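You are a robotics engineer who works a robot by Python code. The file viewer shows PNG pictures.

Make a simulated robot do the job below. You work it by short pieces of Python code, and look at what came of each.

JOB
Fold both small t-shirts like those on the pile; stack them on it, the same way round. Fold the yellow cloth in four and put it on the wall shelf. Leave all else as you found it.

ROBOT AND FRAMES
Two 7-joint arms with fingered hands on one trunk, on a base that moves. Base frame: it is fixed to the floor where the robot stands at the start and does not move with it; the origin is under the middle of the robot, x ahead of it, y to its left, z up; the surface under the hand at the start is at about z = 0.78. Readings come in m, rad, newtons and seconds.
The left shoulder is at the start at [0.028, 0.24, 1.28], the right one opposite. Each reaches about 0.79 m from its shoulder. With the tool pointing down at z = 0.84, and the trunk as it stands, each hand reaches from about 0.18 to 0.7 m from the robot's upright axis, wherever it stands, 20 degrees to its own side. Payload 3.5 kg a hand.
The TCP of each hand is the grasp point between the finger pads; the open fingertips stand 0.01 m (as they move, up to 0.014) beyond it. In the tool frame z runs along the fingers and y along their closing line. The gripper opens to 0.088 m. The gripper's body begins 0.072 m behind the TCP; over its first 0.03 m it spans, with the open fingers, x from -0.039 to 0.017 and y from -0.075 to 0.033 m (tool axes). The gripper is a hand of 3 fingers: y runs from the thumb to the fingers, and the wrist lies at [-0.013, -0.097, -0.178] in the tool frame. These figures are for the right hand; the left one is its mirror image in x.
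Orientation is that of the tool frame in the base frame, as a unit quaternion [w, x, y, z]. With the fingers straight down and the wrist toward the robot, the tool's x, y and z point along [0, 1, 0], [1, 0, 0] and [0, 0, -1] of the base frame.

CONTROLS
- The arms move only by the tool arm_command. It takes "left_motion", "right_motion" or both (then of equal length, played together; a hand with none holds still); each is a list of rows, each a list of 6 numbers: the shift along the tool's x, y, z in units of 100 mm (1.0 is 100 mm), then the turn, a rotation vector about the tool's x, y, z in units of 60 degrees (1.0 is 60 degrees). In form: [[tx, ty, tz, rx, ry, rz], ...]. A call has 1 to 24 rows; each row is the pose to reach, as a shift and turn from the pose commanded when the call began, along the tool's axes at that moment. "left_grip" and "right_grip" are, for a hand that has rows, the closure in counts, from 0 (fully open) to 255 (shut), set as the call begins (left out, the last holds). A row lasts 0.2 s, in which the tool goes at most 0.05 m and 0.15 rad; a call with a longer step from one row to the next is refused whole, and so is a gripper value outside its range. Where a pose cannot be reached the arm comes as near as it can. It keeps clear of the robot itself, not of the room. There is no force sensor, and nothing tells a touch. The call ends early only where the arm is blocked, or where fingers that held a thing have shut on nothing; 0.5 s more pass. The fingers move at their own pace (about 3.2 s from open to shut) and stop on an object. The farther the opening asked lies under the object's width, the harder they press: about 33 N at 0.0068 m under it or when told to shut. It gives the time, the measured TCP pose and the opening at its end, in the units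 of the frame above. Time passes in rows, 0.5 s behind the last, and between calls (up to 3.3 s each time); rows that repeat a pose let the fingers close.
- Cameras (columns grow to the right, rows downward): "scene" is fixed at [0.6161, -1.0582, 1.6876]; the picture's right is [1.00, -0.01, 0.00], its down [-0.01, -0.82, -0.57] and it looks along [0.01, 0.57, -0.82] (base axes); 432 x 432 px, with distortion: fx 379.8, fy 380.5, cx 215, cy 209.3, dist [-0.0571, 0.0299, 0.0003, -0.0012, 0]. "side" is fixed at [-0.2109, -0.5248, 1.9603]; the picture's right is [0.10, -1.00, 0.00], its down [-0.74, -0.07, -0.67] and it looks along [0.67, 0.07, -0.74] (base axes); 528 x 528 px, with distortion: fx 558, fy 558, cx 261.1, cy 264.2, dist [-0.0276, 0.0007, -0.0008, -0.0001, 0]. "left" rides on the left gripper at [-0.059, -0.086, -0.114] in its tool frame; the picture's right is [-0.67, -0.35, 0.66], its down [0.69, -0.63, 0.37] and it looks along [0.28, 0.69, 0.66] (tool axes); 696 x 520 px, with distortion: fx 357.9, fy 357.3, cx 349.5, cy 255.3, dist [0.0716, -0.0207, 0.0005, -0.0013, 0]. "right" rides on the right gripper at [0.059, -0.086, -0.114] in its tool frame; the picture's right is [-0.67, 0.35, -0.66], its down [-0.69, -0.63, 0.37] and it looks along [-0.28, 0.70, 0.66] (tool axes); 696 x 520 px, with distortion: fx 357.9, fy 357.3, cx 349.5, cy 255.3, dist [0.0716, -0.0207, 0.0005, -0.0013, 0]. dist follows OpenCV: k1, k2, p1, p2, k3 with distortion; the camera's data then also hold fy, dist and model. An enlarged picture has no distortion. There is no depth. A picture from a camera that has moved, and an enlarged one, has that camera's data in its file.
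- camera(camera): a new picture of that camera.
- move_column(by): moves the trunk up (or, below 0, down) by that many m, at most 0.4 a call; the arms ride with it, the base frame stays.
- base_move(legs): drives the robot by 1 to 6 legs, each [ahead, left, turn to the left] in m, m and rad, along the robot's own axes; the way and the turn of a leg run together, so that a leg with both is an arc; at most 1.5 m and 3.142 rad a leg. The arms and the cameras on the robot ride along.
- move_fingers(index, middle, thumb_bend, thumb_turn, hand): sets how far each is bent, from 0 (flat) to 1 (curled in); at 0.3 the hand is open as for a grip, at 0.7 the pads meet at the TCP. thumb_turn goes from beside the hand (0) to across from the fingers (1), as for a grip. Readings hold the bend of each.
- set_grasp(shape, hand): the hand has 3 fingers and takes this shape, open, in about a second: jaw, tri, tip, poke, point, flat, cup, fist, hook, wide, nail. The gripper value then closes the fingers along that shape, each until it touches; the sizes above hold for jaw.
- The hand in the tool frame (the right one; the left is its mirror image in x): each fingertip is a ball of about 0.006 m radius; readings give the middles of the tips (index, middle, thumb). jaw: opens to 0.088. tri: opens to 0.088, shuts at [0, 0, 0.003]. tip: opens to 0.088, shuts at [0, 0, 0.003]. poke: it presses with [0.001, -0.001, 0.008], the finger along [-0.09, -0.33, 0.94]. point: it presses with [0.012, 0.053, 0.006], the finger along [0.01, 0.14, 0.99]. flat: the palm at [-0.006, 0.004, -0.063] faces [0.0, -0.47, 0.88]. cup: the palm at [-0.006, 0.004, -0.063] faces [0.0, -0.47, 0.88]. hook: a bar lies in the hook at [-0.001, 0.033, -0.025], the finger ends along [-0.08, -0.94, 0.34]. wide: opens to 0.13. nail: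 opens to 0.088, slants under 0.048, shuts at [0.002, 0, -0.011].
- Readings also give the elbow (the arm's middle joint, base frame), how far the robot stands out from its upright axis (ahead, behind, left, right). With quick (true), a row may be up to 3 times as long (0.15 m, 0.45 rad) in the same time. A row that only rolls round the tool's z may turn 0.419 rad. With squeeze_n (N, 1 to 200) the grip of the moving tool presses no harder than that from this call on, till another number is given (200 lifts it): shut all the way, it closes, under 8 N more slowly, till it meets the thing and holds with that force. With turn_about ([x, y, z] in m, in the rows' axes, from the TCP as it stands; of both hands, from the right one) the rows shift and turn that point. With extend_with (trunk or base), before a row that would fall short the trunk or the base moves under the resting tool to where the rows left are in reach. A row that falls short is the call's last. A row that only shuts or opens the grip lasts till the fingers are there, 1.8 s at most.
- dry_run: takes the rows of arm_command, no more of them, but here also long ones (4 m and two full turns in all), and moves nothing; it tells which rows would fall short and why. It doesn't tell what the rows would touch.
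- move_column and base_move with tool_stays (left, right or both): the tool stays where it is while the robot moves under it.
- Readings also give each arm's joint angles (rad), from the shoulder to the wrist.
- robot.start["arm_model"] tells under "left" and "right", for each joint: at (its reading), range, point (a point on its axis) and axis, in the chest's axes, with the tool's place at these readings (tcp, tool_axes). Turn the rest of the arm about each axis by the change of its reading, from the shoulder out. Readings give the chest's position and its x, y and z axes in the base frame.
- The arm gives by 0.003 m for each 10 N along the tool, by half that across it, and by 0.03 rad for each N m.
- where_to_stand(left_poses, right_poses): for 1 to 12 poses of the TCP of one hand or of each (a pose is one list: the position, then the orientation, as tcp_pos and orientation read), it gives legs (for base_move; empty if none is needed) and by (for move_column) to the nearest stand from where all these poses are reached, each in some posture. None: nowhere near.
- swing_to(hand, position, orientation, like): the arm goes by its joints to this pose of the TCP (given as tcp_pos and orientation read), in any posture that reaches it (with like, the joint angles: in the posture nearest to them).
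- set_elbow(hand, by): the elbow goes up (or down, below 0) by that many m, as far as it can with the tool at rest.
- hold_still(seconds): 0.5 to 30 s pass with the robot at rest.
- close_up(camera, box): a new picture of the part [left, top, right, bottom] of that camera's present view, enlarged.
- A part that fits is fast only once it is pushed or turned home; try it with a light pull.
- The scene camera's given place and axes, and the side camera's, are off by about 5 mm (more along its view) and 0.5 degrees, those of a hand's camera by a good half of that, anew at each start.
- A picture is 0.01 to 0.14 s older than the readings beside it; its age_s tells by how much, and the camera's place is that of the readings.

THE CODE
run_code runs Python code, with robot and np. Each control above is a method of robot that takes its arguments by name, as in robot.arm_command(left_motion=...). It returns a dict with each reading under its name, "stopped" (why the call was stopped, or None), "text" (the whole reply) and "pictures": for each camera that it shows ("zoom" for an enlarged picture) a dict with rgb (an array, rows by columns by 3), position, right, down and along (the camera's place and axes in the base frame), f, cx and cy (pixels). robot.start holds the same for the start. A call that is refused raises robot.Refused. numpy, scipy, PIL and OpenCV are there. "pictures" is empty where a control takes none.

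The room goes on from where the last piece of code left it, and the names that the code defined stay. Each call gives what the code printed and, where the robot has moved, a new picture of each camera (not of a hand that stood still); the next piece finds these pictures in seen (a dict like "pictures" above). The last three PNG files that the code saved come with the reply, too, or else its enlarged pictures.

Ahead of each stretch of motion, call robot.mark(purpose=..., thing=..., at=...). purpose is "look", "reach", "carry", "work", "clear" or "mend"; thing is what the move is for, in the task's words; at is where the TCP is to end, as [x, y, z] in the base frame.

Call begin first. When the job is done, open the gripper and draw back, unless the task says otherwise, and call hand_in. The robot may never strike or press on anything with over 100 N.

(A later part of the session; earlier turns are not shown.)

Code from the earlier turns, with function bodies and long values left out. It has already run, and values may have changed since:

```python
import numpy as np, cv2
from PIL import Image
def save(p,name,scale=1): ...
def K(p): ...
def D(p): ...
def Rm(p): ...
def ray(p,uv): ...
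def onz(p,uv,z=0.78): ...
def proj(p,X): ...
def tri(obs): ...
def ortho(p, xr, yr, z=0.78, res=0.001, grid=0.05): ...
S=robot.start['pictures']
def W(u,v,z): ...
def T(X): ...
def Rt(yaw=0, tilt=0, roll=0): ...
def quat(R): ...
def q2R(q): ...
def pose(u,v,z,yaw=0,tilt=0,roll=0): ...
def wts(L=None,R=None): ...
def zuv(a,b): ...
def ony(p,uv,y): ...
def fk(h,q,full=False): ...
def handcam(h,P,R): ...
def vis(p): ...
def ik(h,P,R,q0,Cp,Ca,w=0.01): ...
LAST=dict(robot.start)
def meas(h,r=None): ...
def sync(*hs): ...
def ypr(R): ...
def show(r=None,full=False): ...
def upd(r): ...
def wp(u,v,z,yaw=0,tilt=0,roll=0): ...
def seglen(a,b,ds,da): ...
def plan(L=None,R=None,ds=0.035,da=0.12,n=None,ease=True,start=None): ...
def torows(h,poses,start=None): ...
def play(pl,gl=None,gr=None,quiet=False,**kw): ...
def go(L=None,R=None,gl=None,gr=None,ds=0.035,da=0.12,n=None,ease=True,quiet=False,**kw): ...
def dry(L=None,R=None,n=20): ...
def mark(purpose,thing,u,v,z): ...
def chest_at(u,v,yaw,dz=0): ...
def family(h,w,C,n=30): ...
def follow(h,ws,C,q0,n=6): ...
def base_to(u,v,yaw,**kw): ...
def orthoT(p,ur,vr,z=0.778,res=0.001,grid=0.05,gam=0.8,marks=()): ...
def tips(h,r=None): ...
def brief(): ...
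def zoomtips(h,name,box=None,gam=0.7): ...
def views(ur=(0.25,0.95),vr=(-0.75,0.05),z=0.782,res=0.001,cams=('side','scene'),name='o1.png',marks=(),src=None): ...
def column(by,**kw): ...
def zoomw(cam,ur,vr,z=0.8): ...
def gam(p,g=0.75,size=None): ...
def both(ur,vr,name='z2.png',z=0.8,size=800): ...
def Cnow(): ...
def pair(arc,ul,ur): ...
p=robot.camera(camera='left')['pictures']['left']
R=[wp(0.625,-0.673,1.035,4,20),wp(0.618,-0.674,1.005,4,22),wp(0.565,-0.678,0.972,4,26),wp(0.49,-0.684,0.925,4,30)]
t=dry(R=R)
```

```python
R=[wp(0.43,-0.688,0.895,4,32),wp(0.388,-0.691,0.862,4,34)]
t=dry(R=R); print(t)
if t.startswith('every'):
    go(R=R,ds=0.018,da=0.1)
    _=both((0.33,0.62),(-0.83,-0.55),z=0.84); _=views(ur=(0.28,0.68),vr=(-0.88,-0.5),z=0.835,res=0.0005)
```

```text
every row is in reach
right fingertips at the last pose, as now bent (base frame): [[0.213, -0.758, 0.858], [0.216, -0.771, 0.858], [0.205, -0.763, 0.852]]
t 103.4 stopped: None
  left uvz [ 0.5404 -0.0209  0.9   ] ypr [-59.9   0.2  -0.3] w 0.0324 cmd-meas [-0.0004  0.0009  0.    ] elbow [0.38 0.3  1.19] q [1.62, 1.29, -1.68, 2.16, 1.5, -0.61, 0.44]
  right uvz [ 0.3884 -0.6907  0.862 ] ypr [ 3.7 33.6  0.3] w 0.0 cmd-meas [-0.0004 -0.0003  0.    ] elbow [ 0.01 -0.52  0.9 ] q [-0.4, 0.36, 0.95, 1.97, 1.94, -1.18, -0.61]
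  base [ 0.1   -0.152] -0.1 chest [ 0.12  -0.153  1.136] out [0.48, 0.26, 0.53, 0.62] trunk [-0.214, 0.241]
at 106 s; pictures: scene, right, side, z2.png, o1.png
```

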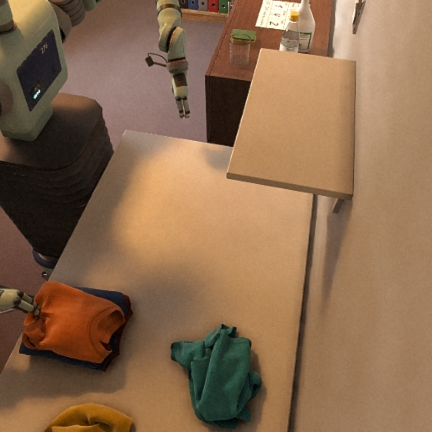

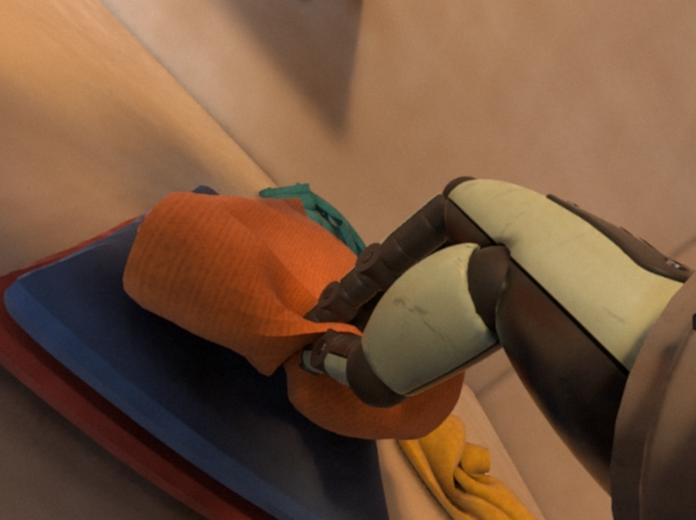

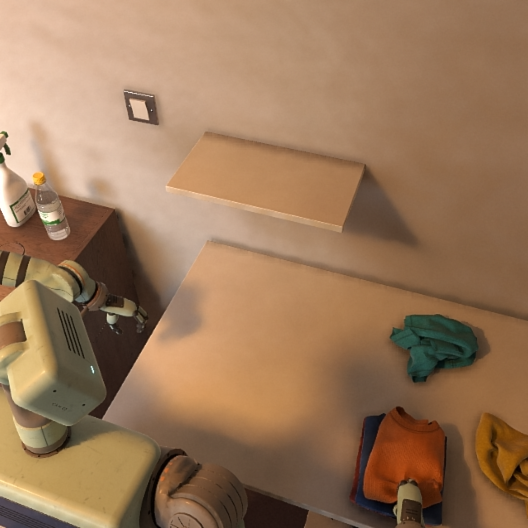

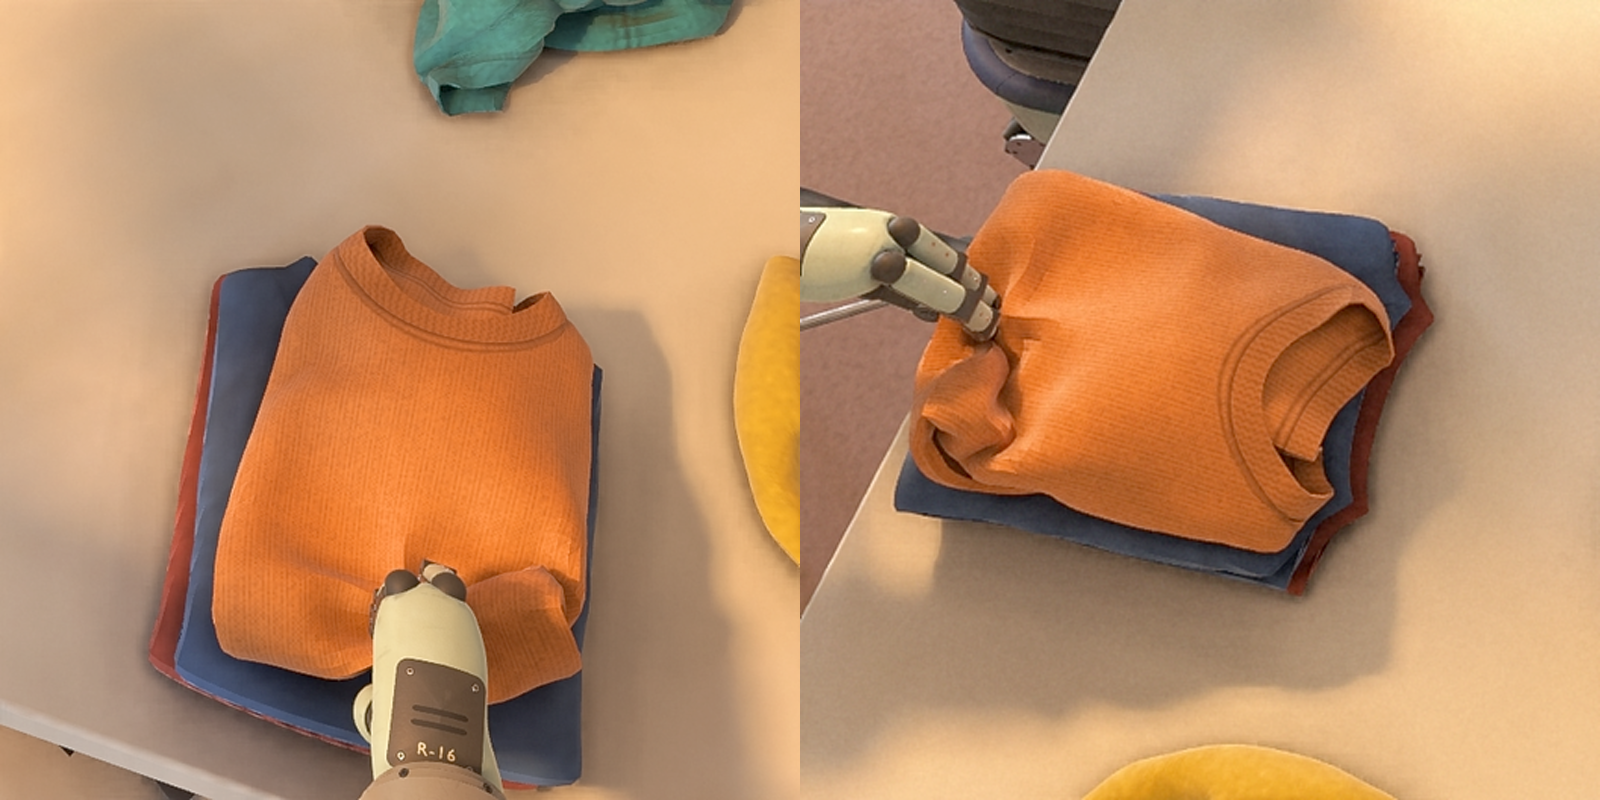

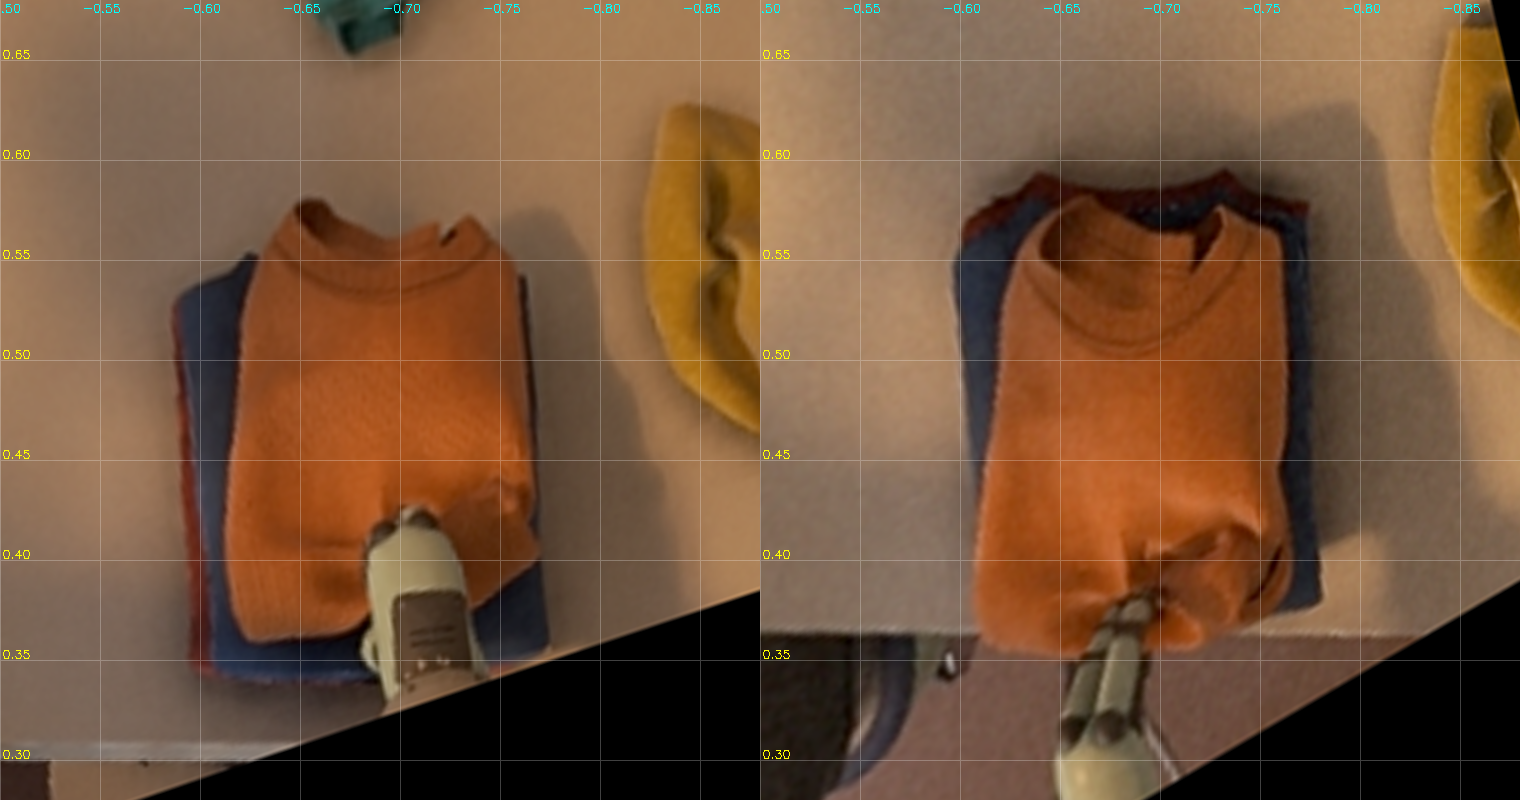

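```python
R1=[wp(0.375,-0.691,0.842,4,36)]
R2=[wp(0.372,-0.691,0.846,4,36),wp(0.35,-0.692,0.85,4,34),wp(0.325,-0.692,0.865,4,25),wp(0.335,-0.69,0.915,4,15)]
follow('right',R1+R2,Cnow(),LAST['right_joint angles'])
t=dry(R=R1+R2); print(t)
if t.startswith('every'):
    go(R=R1,ds=0.012,quiet=True)
    mark('clear','orange t-shirt',0.335,-0.69,0.915)
    go(R=R2,gr=150,ds=0.012,da=0.06)
    _=both((0.33,0.62),(-0.83,-0.55),z=0.84); _=views(ur=(0.28,0.68),vr=(-0.88,-0.5),z=0.835,res=0.0005)
```

```text
right [ 0.38 -0.69  0.84] [ 4. 36.  0.] q [-0.38  0.29  0.97  1.91  2.02 -1.21 -0.76] err 0.000 elbow [ 0.01 -0.5   0.89] margin 0.61
   right [ 0.37 -0.69  0.85] [ 4. 36.  0.] q [-0.39  0.29  0.98  1.92  2.03 -1.22 -0.75] err 0.000 elbow [ 0.01 -0.5   0.89] margin 0.60
   right [ 0.35 -0.69  0.85] [ 4. 34.  0.] q [-0.45  0.3   1.    1.94  2.06 -1.24 -0.73] err 0.000 elbow [-0.01 -0.5   0.9 ] margin 0.57
   right [ 0.32 -0.69  0.86] [ 4. 25.  0.] q [-0.57  0.38  1.    2.03  2.   -1.26 -0.55] err 0.000 elbow [-0.03 -0.51  0.93] margin 0.49
   right [ 0.34 -0.69  0.92] [ 4. 15. -0.] q [-0.67  0.62  1.03  2.13  1.93 -1.29 -0.2 ] err 0.000 elbow [-0.04 -0.57  0.98] margin 0.38
every row is in reach
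right fingertips at the last pose, as now bent (base frame): [[0.16, -0.744, 0.913], [0.163, -0.758, 0.911], [0.151, -0.75, 0.91]]
t 115.0 stopped: None
  left uvz [ 0.5403 -0.0211  0.9001] ypr [-59.9   0.2  -0.3] w 0.0324 cmd-meas [-0.0003  0.0011 -0.0001] elbow [0.38 0.3  1.19] q [1.62, 1.28, -1.68, 2.16, 1.5, -0.61, 0.44]
  right uvz [ 0.3351 -0.6904  0.9154] ypr [ 4.  15.1  0.2] w 0.0364 cmd-meas [-0.0001  0.0004 -0.0004] elbow [-0.04 -0.57  0.99] q [-0.69, 0.63, 1.03, 2.14, 1.94, -1.27, -0.2]
  base [ 0.1   -0.152] -0.1 chest [ 0.12  -0.153  1.136] out [0.48, 0.26, 0.53, 0.62] trunk [-0.214, 0.241]
at 115 s; pictures: scene, right, side, z2.png, o1.png
```

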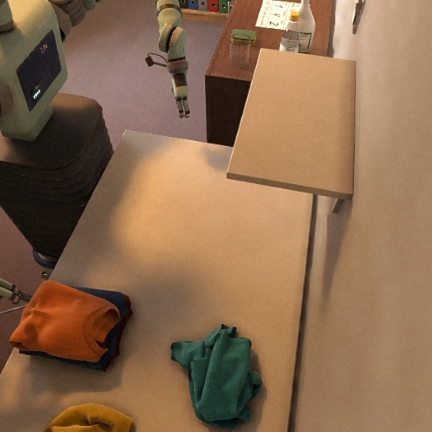

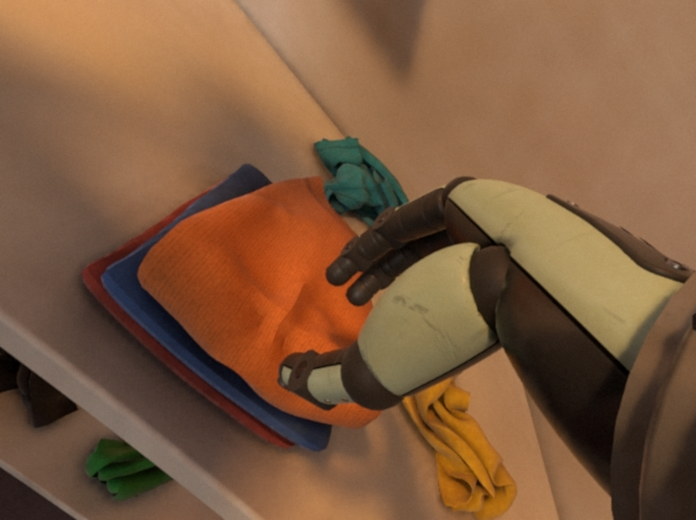

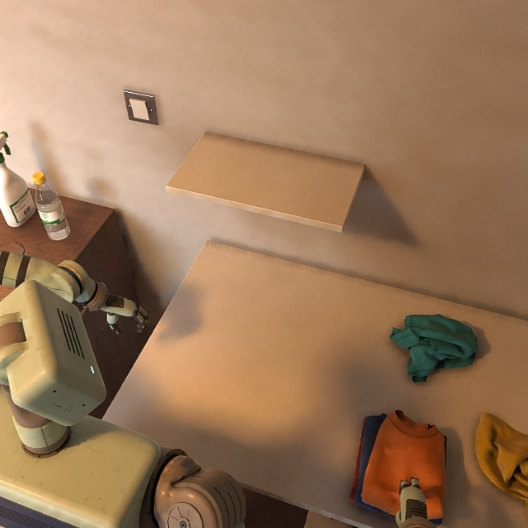

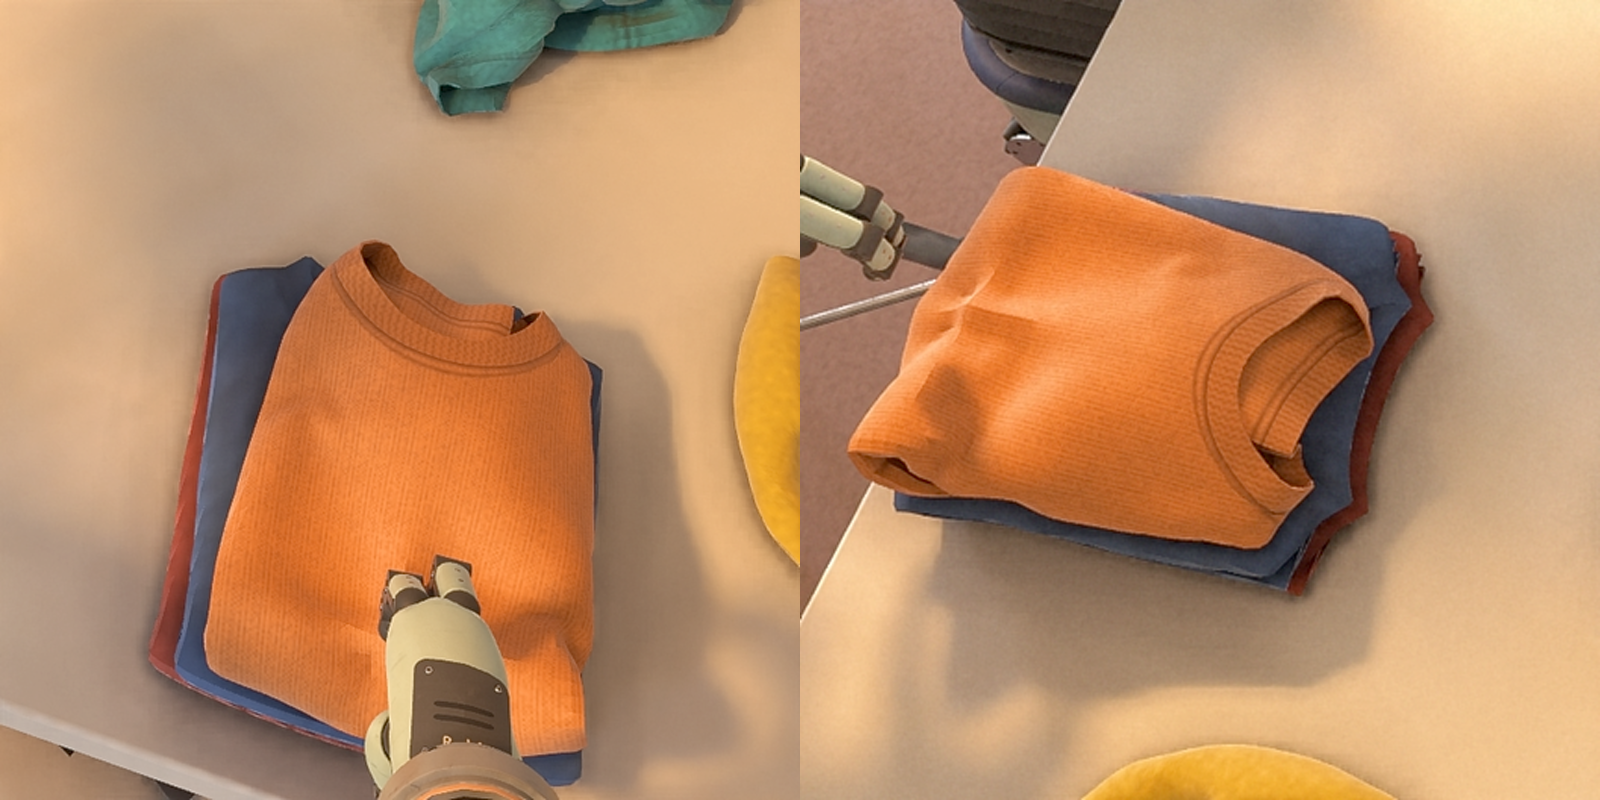

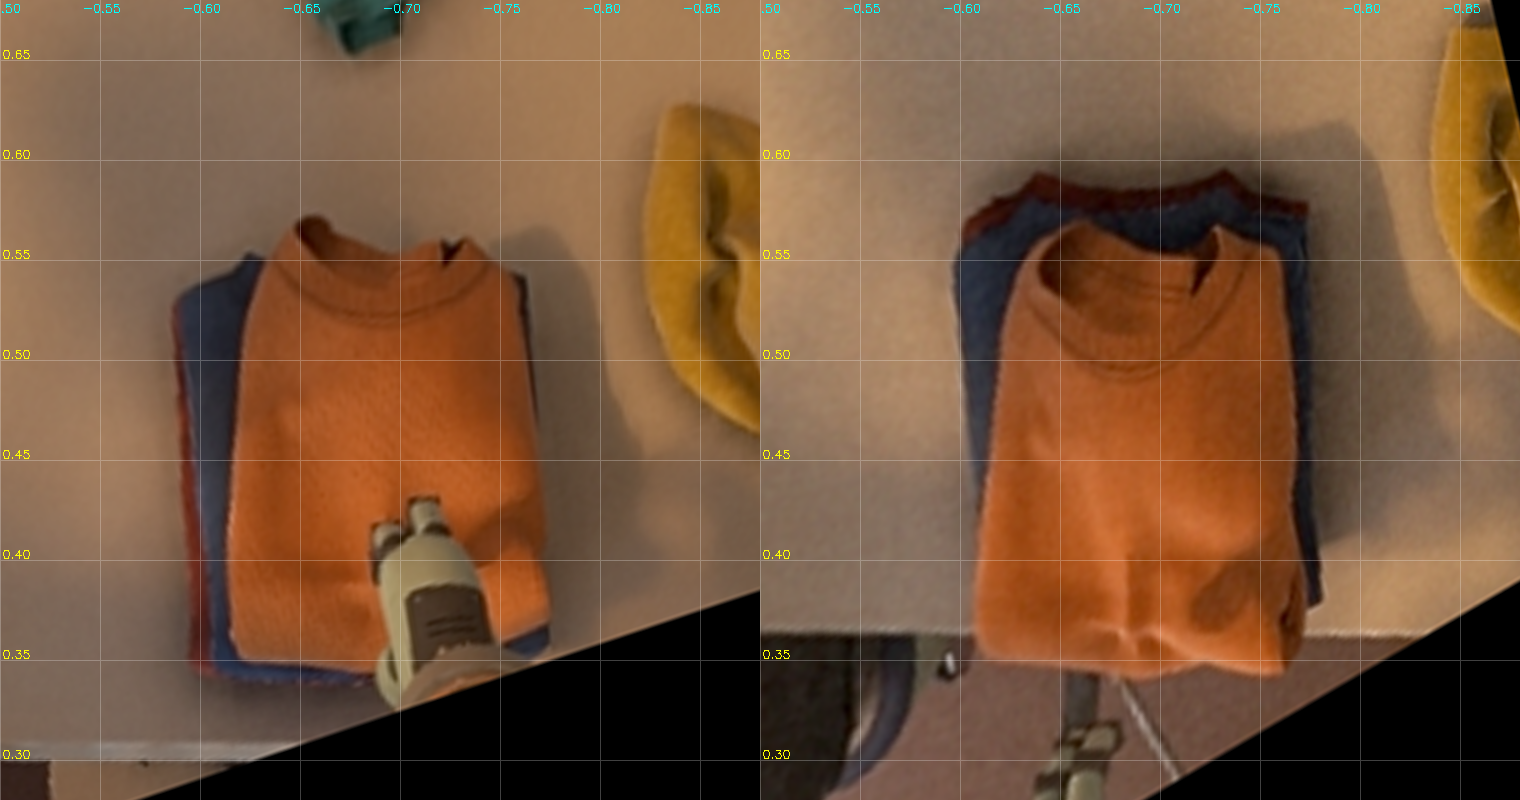

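```python
r=robot.close_up(camera='right',box=[60,130,460,470]); Image.fromarray(gam(r['pictures']['zoom'],0.65)).resize((1044,780),Image.LANCZOS).save('z1.png')
zz=both((0.33,0.62),(-0.83,-0.55),z=0.84)
def tri2(zz,a,b,size=800):
    na=zz['side']['rgb'].shape[0]; nb=zz['scene']['rgb'].shape[0]
    X,e=tri([(zz['side'],(np.array(a)+.5)*na/size-.5),(zz['scene'],(np.array([b[0]-size,b[1]])+.5)*nb/size-.5)]); return T(X).round(3),round(e[0],4)
print('collar notch',tri2(zz,(514,308),(1299,445)),'neck front',tri2(zz,(455,343),(1240,385)),'neck L',tri2(zz,(368,242),(1342,298)),'neck R',tri2(zz,(540,312),(1313,485)),'fold R',tri2(zz,(584,750),(848,450)),'blue fold R',tri2(zz,(580,780),(896,510)),'blue neck L',tri2(zz,(310,257),(1392,262)))
```

```text
collar notch (array([ 0.556, -0.717,  0.843]), 0.0035) neck front (array([ 0.522, -0.696,  0.853]), 0.0001) neck L (array([ 0.556, -0.648,  0.86 ]), 0.0011) neck R (array([ 0.565, -0.73 ,  0.83 ]), 0.0036) fold R (array([ 0.359, -0.768,  0.861]), 0.0027) blue fold R (array([ 0.367, -0.779,  0.809]), 0.0011) blue neck L (array([ 0.561, -0.621,  0.828]), 0.0068)
at 115 s; pictures: z1.png, z2.png
```

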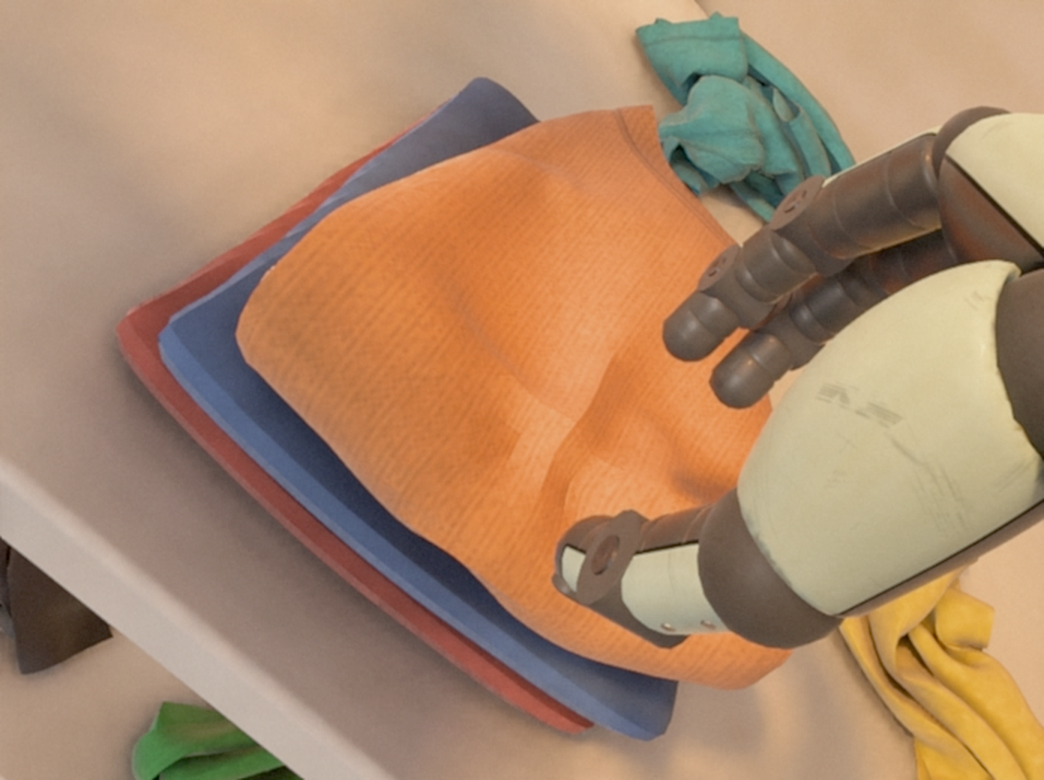

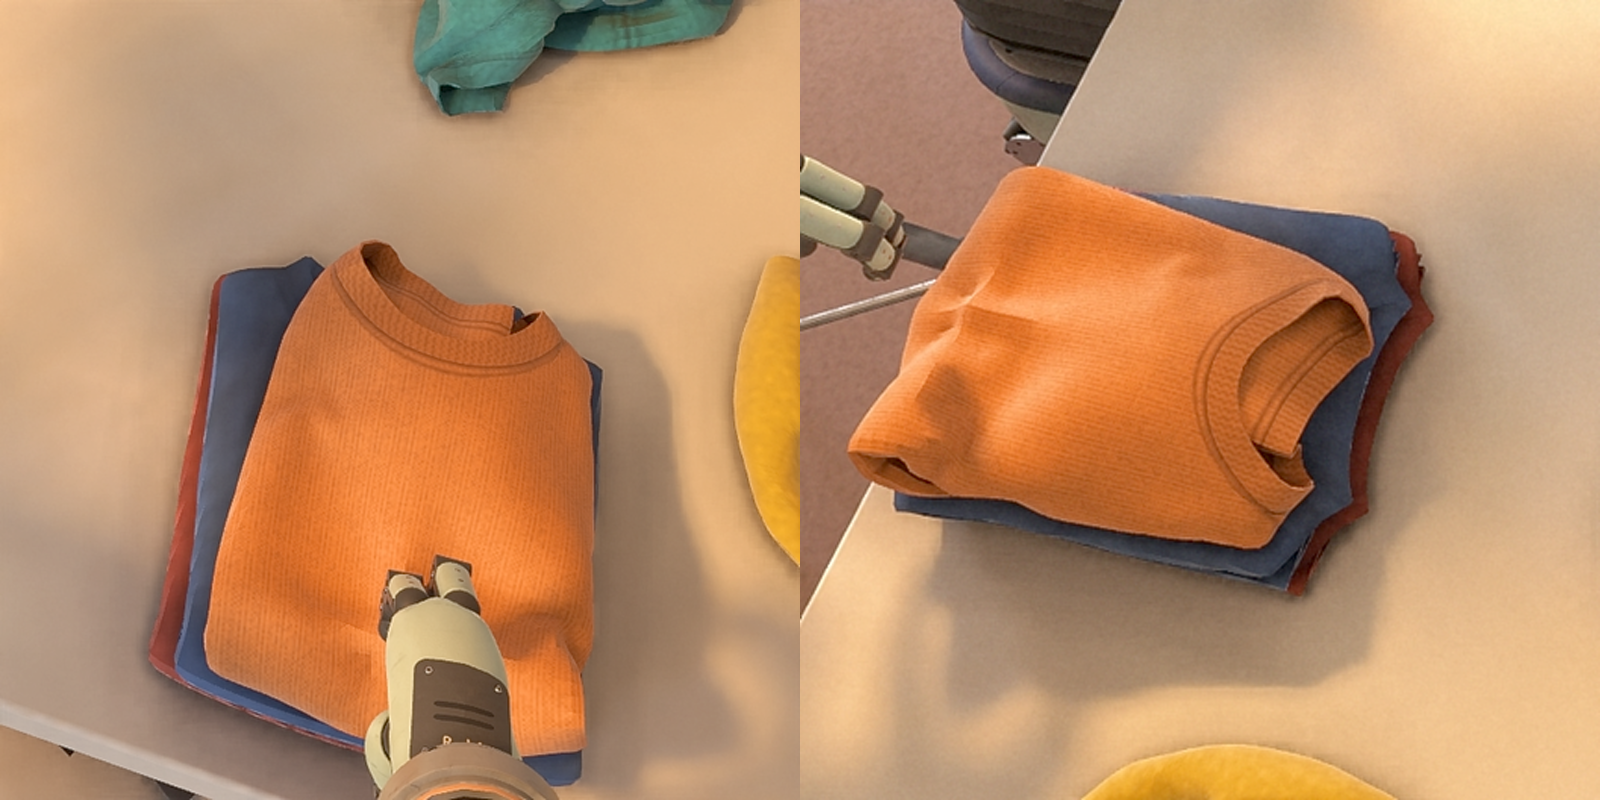

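```python
R=[wp(0.42,-0.69,0.915,20,5),wp(0.49,-0.69,0.90,70,0),wp(0.495,-0.69,0.88,90,0),wp(0.495,-0.69,0.845,90,0),wp(0.45,-0.70,0.89,90),wp(0.385,-0.705,0.885,90),wp(0.385,-0.705,0.842,90)]
follow('right',R,Cnow(),LAST['right_joint angles'])
print(dry(R=R,n=24))
r=robot.close_up(camera='scene',box=[160,312,280,432]); a=gam(r['pictures']['zoom'],0.7,800); GZ={'scene':r['pictures']['zoom']}
r=robot.close_up(camera='side',box=[380,290,490,400]); b=gam(r['pictures']['zoom'],0.7,800); GZ['side']=r['pictures']['zoom']
Image.fromarray(np.hstack([b,a])).save('z2.png')
```

```text
right [ 0.42 -0.69  0.92] [20.  5. -0.] q [-0.49  1.03  0.8   1.88  2.03 -1.4  -0.2 ] err 0.000 elbow [ 0.05 -0.65  1.03] margin 0.63
   right [ 0.49 -0.69  0.9 ] [70. -0.  0.] q [ 0.18  1.22  0.29  1.3   2.51 -2.1  -0.71] err 0.000 elbow [ 0.21 -0.67  1.04] margin 0.36
   right [ 0.5  -0.69  0.88] [90. -0.  0.] q [ 0.38  1.21  0.09  1.12  2.65 -2.38 -0.88] err 0.000 elbow [ 0.25 -0.67  1.04] margin 0.22
   right [ 0.5  -0.69  0.84] [90. -0.  0.] q [ 0.39  1.13  0.11  1.07  2.54 -2.36 -0.96] err 0.000 elbow [ 0.25 -0.66  1.02] margin 0.33
   right [ 0.45 -0.7   0.89] [90. -0.  0.] q [ 0.15  1.27  0.23  1.25  2.72 -2.36 -0.9 ] err 0.000 elbow [ 0.2  -0.68  1.05] margin 0.14
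   right [ 0.39 -0.7   0.88] [90. -0.  0.] q [-0.17  1.23  0.48  1.42  2.75 -2.36 -0.91] err 0.000 elbow [ 0.14 -0.68  1.04] margin 0.11
   right [ 0.39 -0.7   0.84] [90. -0.  0.] q [-0.1   1.12  0.45  1.38  2.63 -2.37 -0.96] err 0.000 elbow [ 0.14 -0.67  1.01] margin 0.24
every row is in reach
right fingertips at the last pose, as now bent (base frame): [[0.212, -0.751, 0.839], [0.226, -0.754, 0.839], [0.206, -0.8, 0.839]]
at 115 s; pictures: scene, side, z2.png
```

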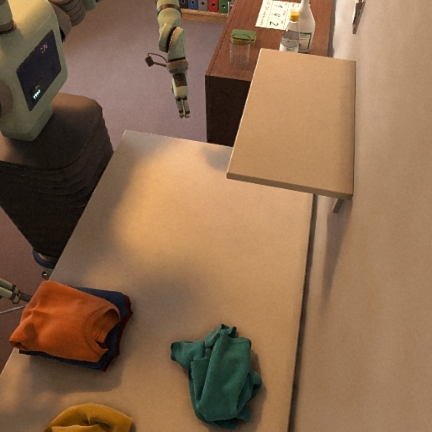

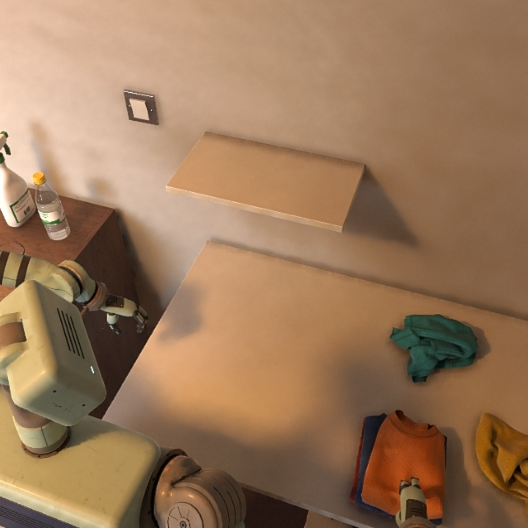

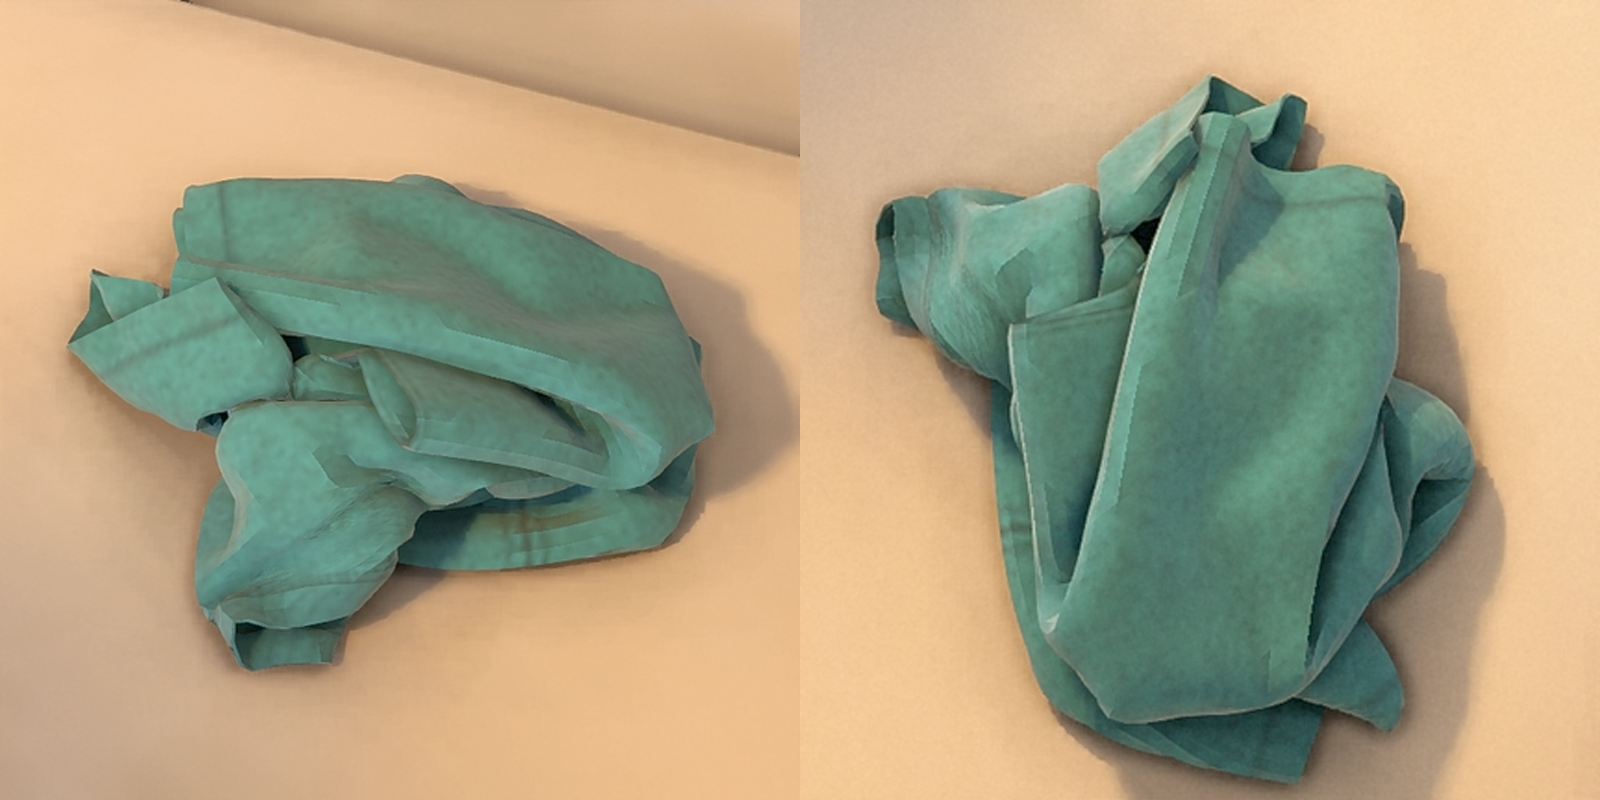

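```python
mark('work','orange t-shirt',0.50,-0.69,0.843)
R=[wp(0.43,-0.68,0.92,10,5),wp(0.49,-0.685,0.905,60,0),wp(0.50,-0.688,0.88,85,0),wp(0.50,-0.688,0.843,85,0)]
go(R=R,ds=0.025,da=0.13)
go(R=[wp(0.50,-0.688,0.843,85,0)],gr=20,n=8,quiet=True); brief()
go(R=[wp(0.495,-0.69,0.875,85,0),wp(0.45,-0.70,0.893,85,0)],ds=0.025)
zz=both((0.33,0.62),(-0.83,-0.55),z=0.84)
```

```text
t 118.8 stopped: None
  left uvz [ 0.54   -0.0206  0.9   ] ypr [-59.9  -0.1  -0.1] w 0.0324 cmd-meas [0.     0.0006 0.    ] elbow [0.38 0.3  1.19] q [1.62, 1.29, -1.68, 2.16, 1.49, -0.62, 0.46]
  right uvz [ 0.5003 -0.6879  0.8441] ypr [85.1  0.2  0. ] w 0.0367 cmd-meas [-0.0003 -0.0001 -0.0011] elbow [ 0.24 -0.67  1.03] q [0.35, 1.2, 0.02, 1.11, 2.54, -2.15, -1.02]
  base [ 0.1   -0.152] -0.1 chest [ 0.121 -0.153  1.136] out [0.48, 0.26, 0.53, 0.69] trunk [-0.214, 0.241]
l z 0.9000 d 0.0000 w 0.0324 tips [[0.0211, 0.0028], [0.022, 0.0028], [-0.0226, 0.0021]] | r z 0.8427 d -0.0003 w 0.0706 tips [[0.0358, 0.0039], [0.0412, 0.0031], [-0.0404, 0.0026]]
t 123.1 stopped: None
  left uvz [ 0.5404 -0.0212  0.8999] ypr [-59.9  -0.1  -0.1] w 0.0324 cmd-meas [-0.0004  0.0012  0.0001] elbow [0.38 0.3  1.19] q [1.62, 1.29, -1.68, 2.16, 1.49, -0.62, 0.45]
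  right uvz [ 0.451  -0.6999  0.8928] ypr [85.   0.2  0. ] w 0.0792 cmd-meas [-0.001  -0.0001  0.0002] elbow [ 0.19 -0.69  1.06] q [0.07, 1.34, 0.22, 1.3, 2.71, -2.16, -0.96]
  base [ 0.1   -0.152] -0.1 chest [ 0.121 -0.153  1.136] out [0.48, 0.26, 0.53, 0.7] trunk [-0.214, 0.241]
at 123 s; pictures: scene, right, side, z2.png
```

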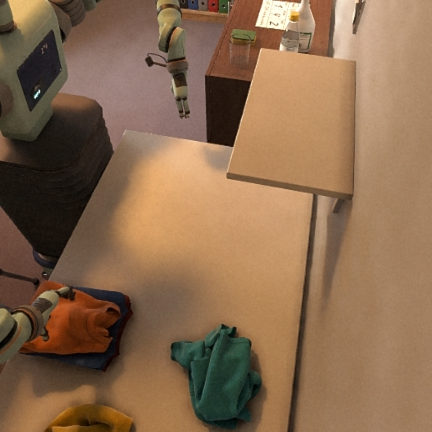

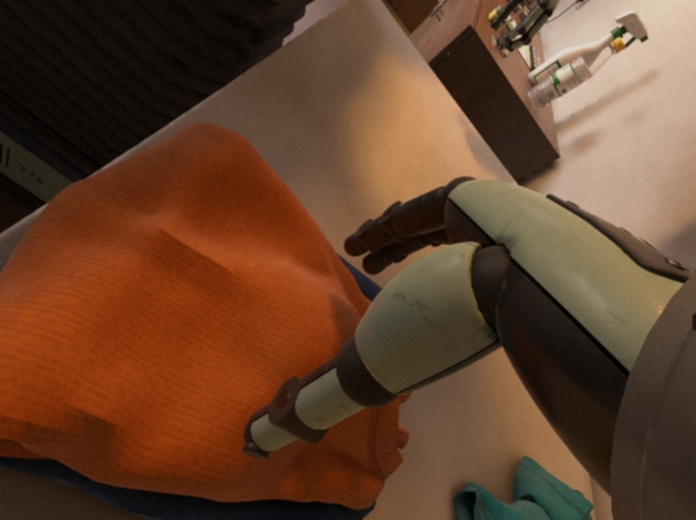

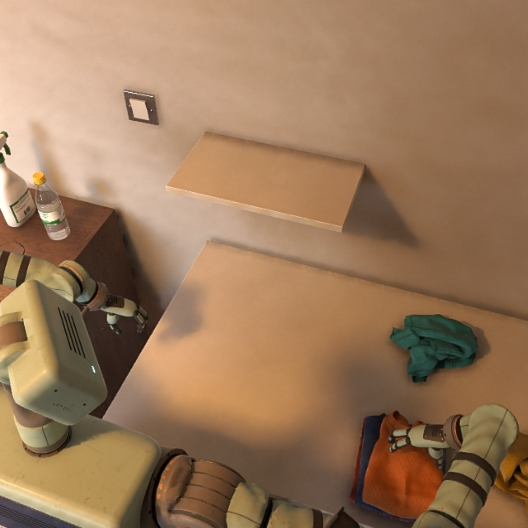

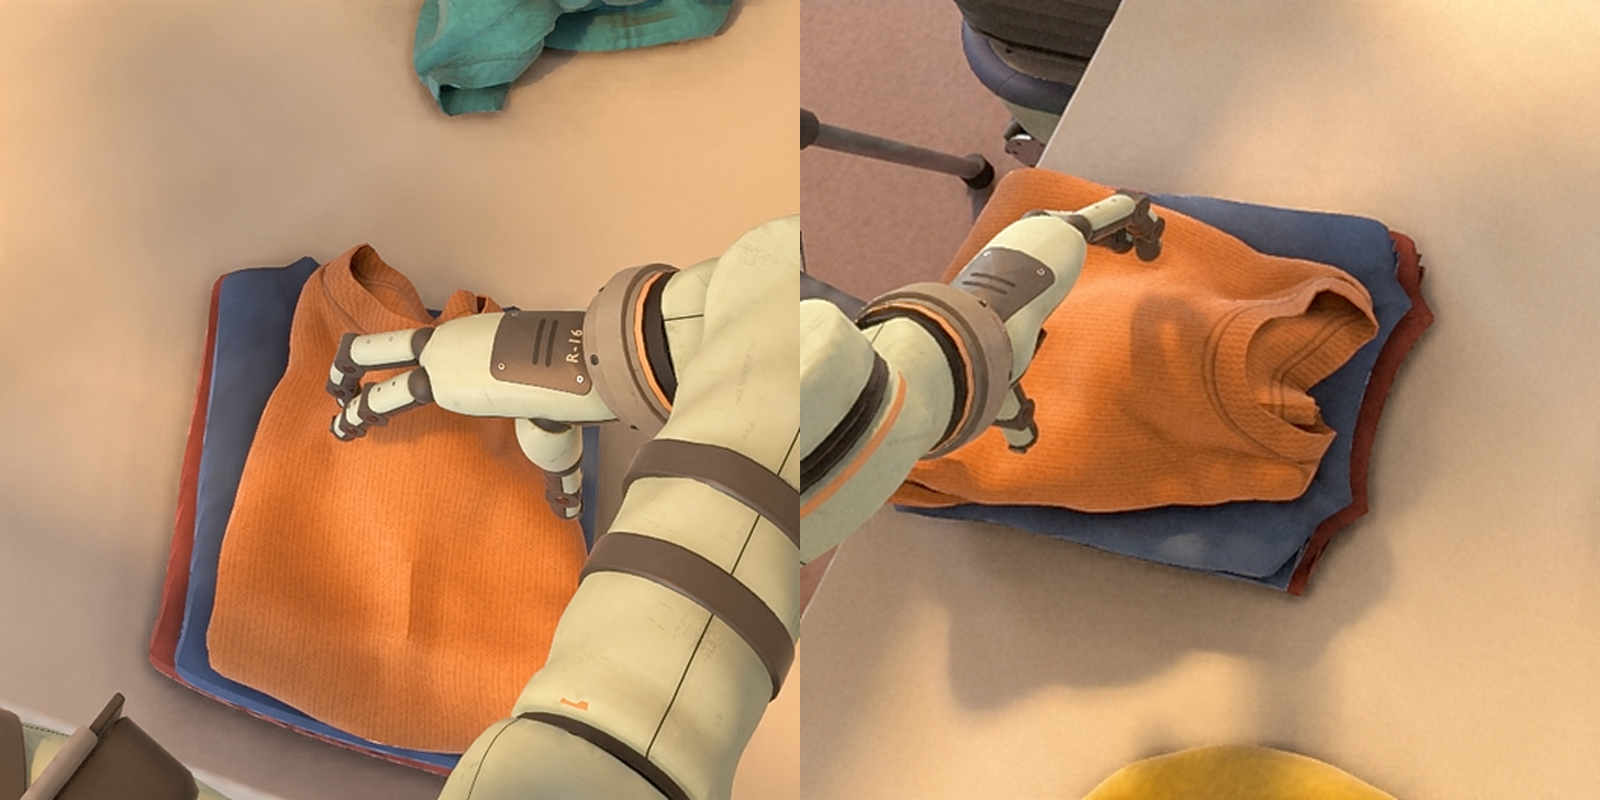

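```python
r=robot.close_up(camera='scene',box=[0,230,110,340]); a=gam(r['pictures']['zoom'],0.6,800)
r=robot.close_up(camera='side',box=[230,408,400,528]); b=gam(r['pictures']['zoom'],0.6,800)
Image.fromarray(np.hstack([a,b])).save('z1.png')
for z in (0,0.1,0.2,0.4): print(z,onz(S['scene'],(37,283),z).round(3),T(onz(S['scene'],(37,283),z)).round(3))
p=robot.camera(camera='left')['pictures']['left']; Image.fromarray(gam(p)).save('z3.png')
print(LAST['text'])
```

```text
0 [-0.231 -0.316  0.   ] [-0.151 -0.361  0.   ]
0.1 [-0.181 -0.36   0.1  ] [-0.092 -0.392  0.1  ]
0.2 [-0.13  -0.404  0.2  ] [-0.033 -0.423  0.2  ]
0.4 [-0.03  -0.492  0.4  ] [ 0.085 -0.486  0.4  ]
t: 123.1
left_tcp_pos: [0.5208, -0.1459, 0.8999]
left_orientation: [-0.001, 0.989, 0.145, -0.001]
left_width: 0.0324
left_shape: jaw
left_bend: [0.56, 0.56, 0.55, 1.0]
left_fingertips: [[-0.0045, 0.0211, 0.0028], [0.0092, 0.022, 0.0028], [-0.0001, -0.0226, 0.0021]]
left_joint angles: [1.621, 1.286, -1.679, 2.162, 1.492, -0.62, 0.454]
left_elbow: [0.44, 0.208, 1.194]
right_tcp_pos: [0.2765, -0.7854, 0.8928]
right_orientation: [0.0, 0.16, 0.987, 0.002]
right_width: 0.0792
right_shape: jaw
right_bend: [0.34, 0.33, 0.33, 0.97]
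right_fingertips: [[0.0049, 0.0455, 0.0032], [-0.0097, 0.0467, 0.0034], [0.0001, -0.0469, 0.0022]]
right_joint angles: [0.068, 1.339, 0.215, 1.295, 2.709, -2.161, -0.956]
right_elbow: [0.023, -0.711, 1.065]
right joints allow a turn about the tool's z of: [3.316, -0.349]
trunk travel left (down, up): [-0.214, 0.241]
robot x, y, heading: [0.0625, -0.1712, -0.235]
stands out: [0.48, 0.26, 0.53, 0.7]
chest position: [0.0823, -0.1773, 1.1363]
chest axes: [[0.9609, -0.229, -0.1558], [0.232, 0.9727, 0.001], [0.1513, -0.0371, 0.9878]]
at 123 s; pictures: z1.png, z3.png
```

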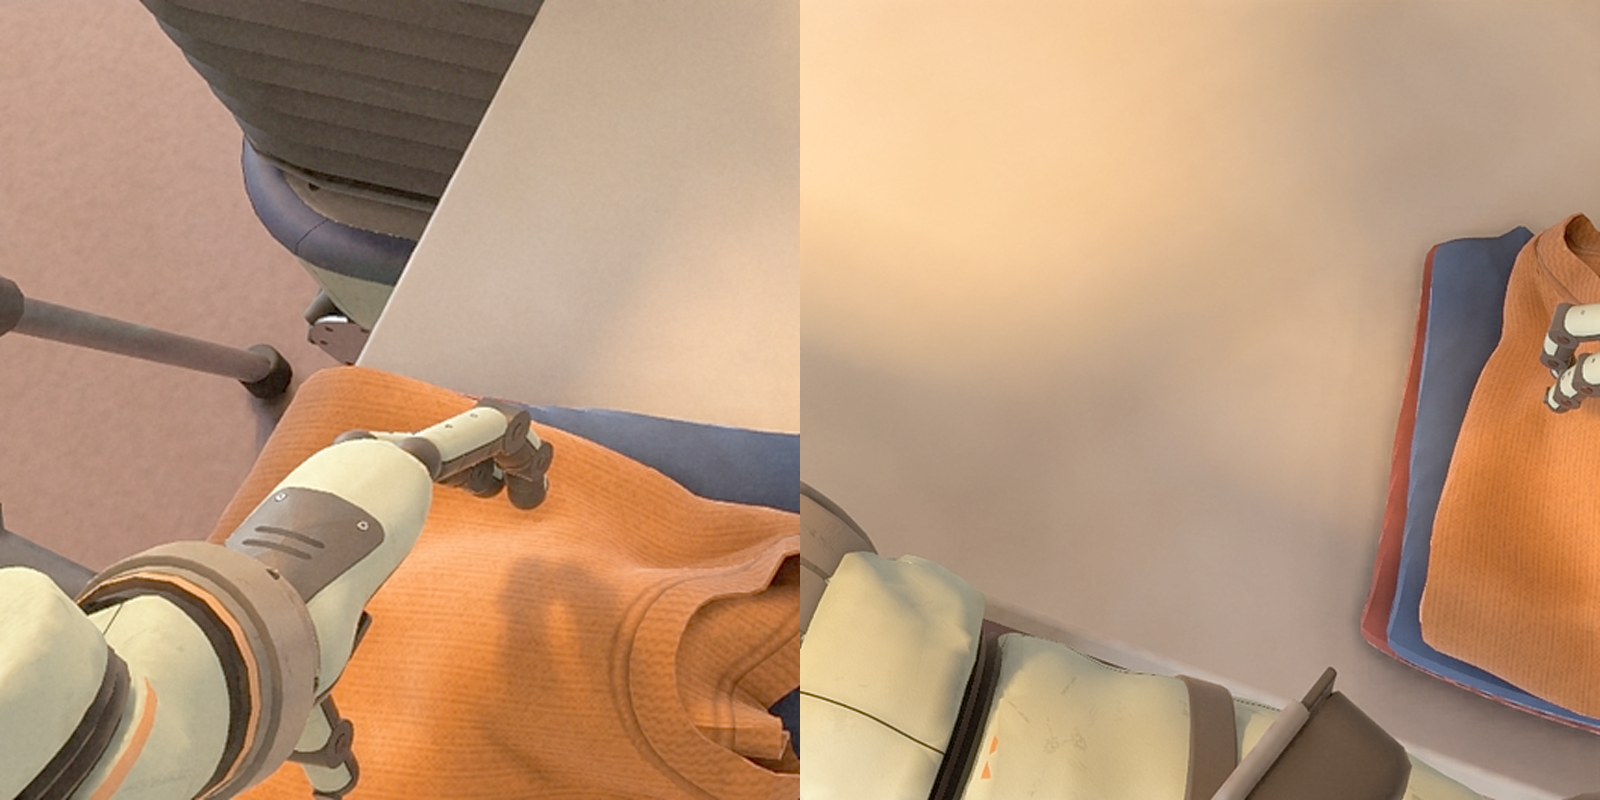

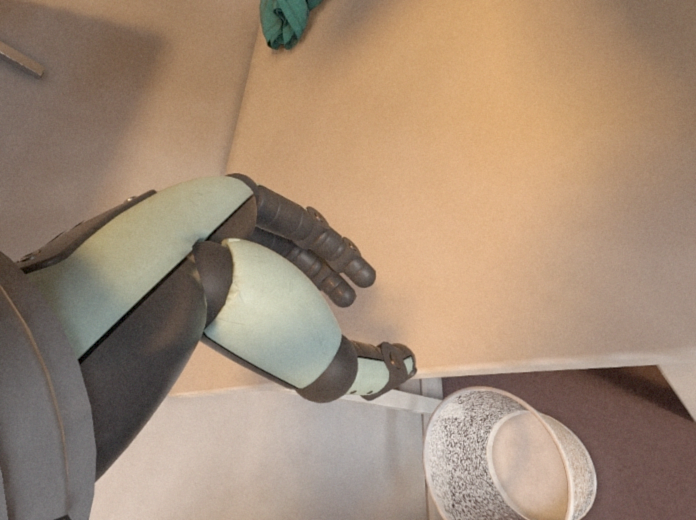

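```python
F=onz(S['scene'],(36.6,281.5),0.015); print('foot',F)
for z in (0.40,0.42,0.454): 
    c=onz(S['scene'],(2,272),z); print(z,c.round(3),np.linalg.norm((c-F)[:2]).round(3))
pts=[(-0.02,-0.665,0.45),(-0.02,-0.665,1.0),(-0.02,-0.665,1.3),(-0.2,-0.645,0.45),(-0.2,-0.645,1.2),(0.3,-0.6,0)]
C=Cnow()
for u,v,z,yaw,tilt in [(0.45,-0.3,0.95,-120,20),(0.45,-0.3,0.98,-130,40),(0.5,-0.25,1.0,-140,45),(0.48,-0.2,1.0,-130,50),(0.45,-0.25,1.0,-120,50)]:
    w=wp(u,v,z,yaw,tilt); p=handcam('left',*w); print((u,v,z,yaw,tilt),T(p['position']).round(2),vis(p)); print('   ',dry(L=[w],n=20).split('\n')[0])
```

```text
foot [-0.22713658 -0.31503437  0.015     ]
0.4 [-0.174 -0.447  0.4  ] 0.142
0.42 [-0.162 -0.457  0.42 ] 0.156
0.454 [-0.141 -0.473  0.454] 0.18
(0.45, -0.3, 0.95, -120, 20) [ 0.46 -0.17  1.03] [(542, 267), (339, 58), (137, -151), (568, 197), (294, -142), (662, 521)]
    every row is in reach
(0.45, -0.3, 0.98, -130, 40) [ 0.49 -0.16  1.01] [(618, 404), (393, 187), (260, 59), (635, 327), (366, 61), (921, 893)]
    every row is in reach
(0.5, -0.25, 1.0, -140, 45) [ 0.57 -0.11  1.02] [(595, 448), (387, 243), (277, 135), (603, 376), (362, 141), (959, 993)]
    every row is in reach
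(0.48, -0.2, 1.0, -130, 50) [ 0.53 -0.05  1.01] [(642, 461), (424, 242), (319, 138), (664, 386), (405, 136), (1022, 1095)]
    every row is in reach
(0.45, -0.25, 1.0, -120, 50) [ 0.47 -0.1   1.01] [(719, 455), (462, 206), (342, 89), (755, 369), (443, 80), (1152, 1187)]
    every row is in reach
at 123 s; pictures: scene, side
```

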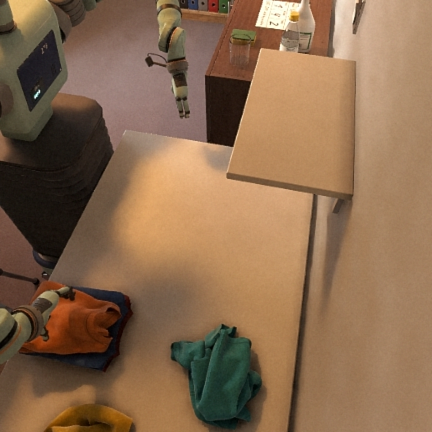

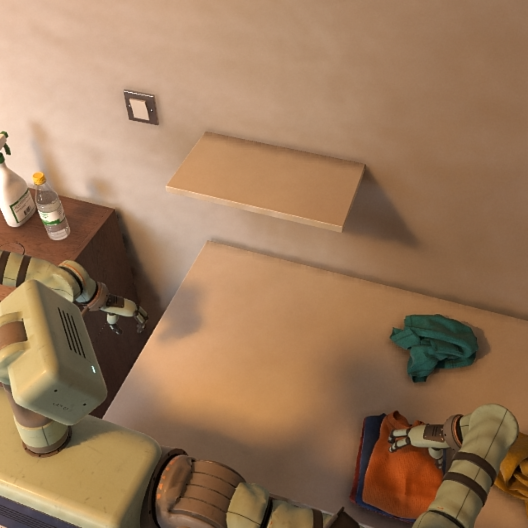

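```python
mark('look','camera stand beside the table',0.47,-0.3,0.98)
L=[wp(0.47,-0.3,0.98,-124,30)]
t=dry(L=L); print(t)
if t.startswith('every'):
    go(L=L,da=0.13)
    L2=robot.camera(camera='left')['pictures']['left']
    Image.fromarray(gam(L2,0.6)).resize((1392,1040),Image.LANCZOS).save('z1.png')
```

```text
every row is in reach
left fingertips at the last pose, as now bent (base frame): [[0.37, -0.411, 0.988], [0.379, -0.421, 0.988], [0.402, -0.389, 0.967]]
t 126.5 stopped: None
  left uvz [ 0.4709 -0.3     0.9798] ypr [-123.8   29.9    0. ] w 0.0324 cmd-meas [-0.0009  0.      0.0002] elbow [0.47 0.1  1.06] q [1.37, 0.4, -1.04, 1.51, 2.55, -1.19, -0.78]
  right uvz [ 0.4511 -0.7004  0.8927] ypr [85.1  0.2  0.1] w 0.0792 cmd-meas [-0.0011  0.0004  0.0003] elbow [ 0.19 -0.69  1.06] q [0.07, 1.34, 0.22, 1.3, 2.71, -2.16, -0.95]
  base [ 0.1   -0.152] -0.1 chest [ 0.122 -0.155  1.136] out [0.54, 0.26, 0.32, 0.7] trunk [-0.214, 0.241]
at 127 s; pictures: scene, left, side, z1.png
```

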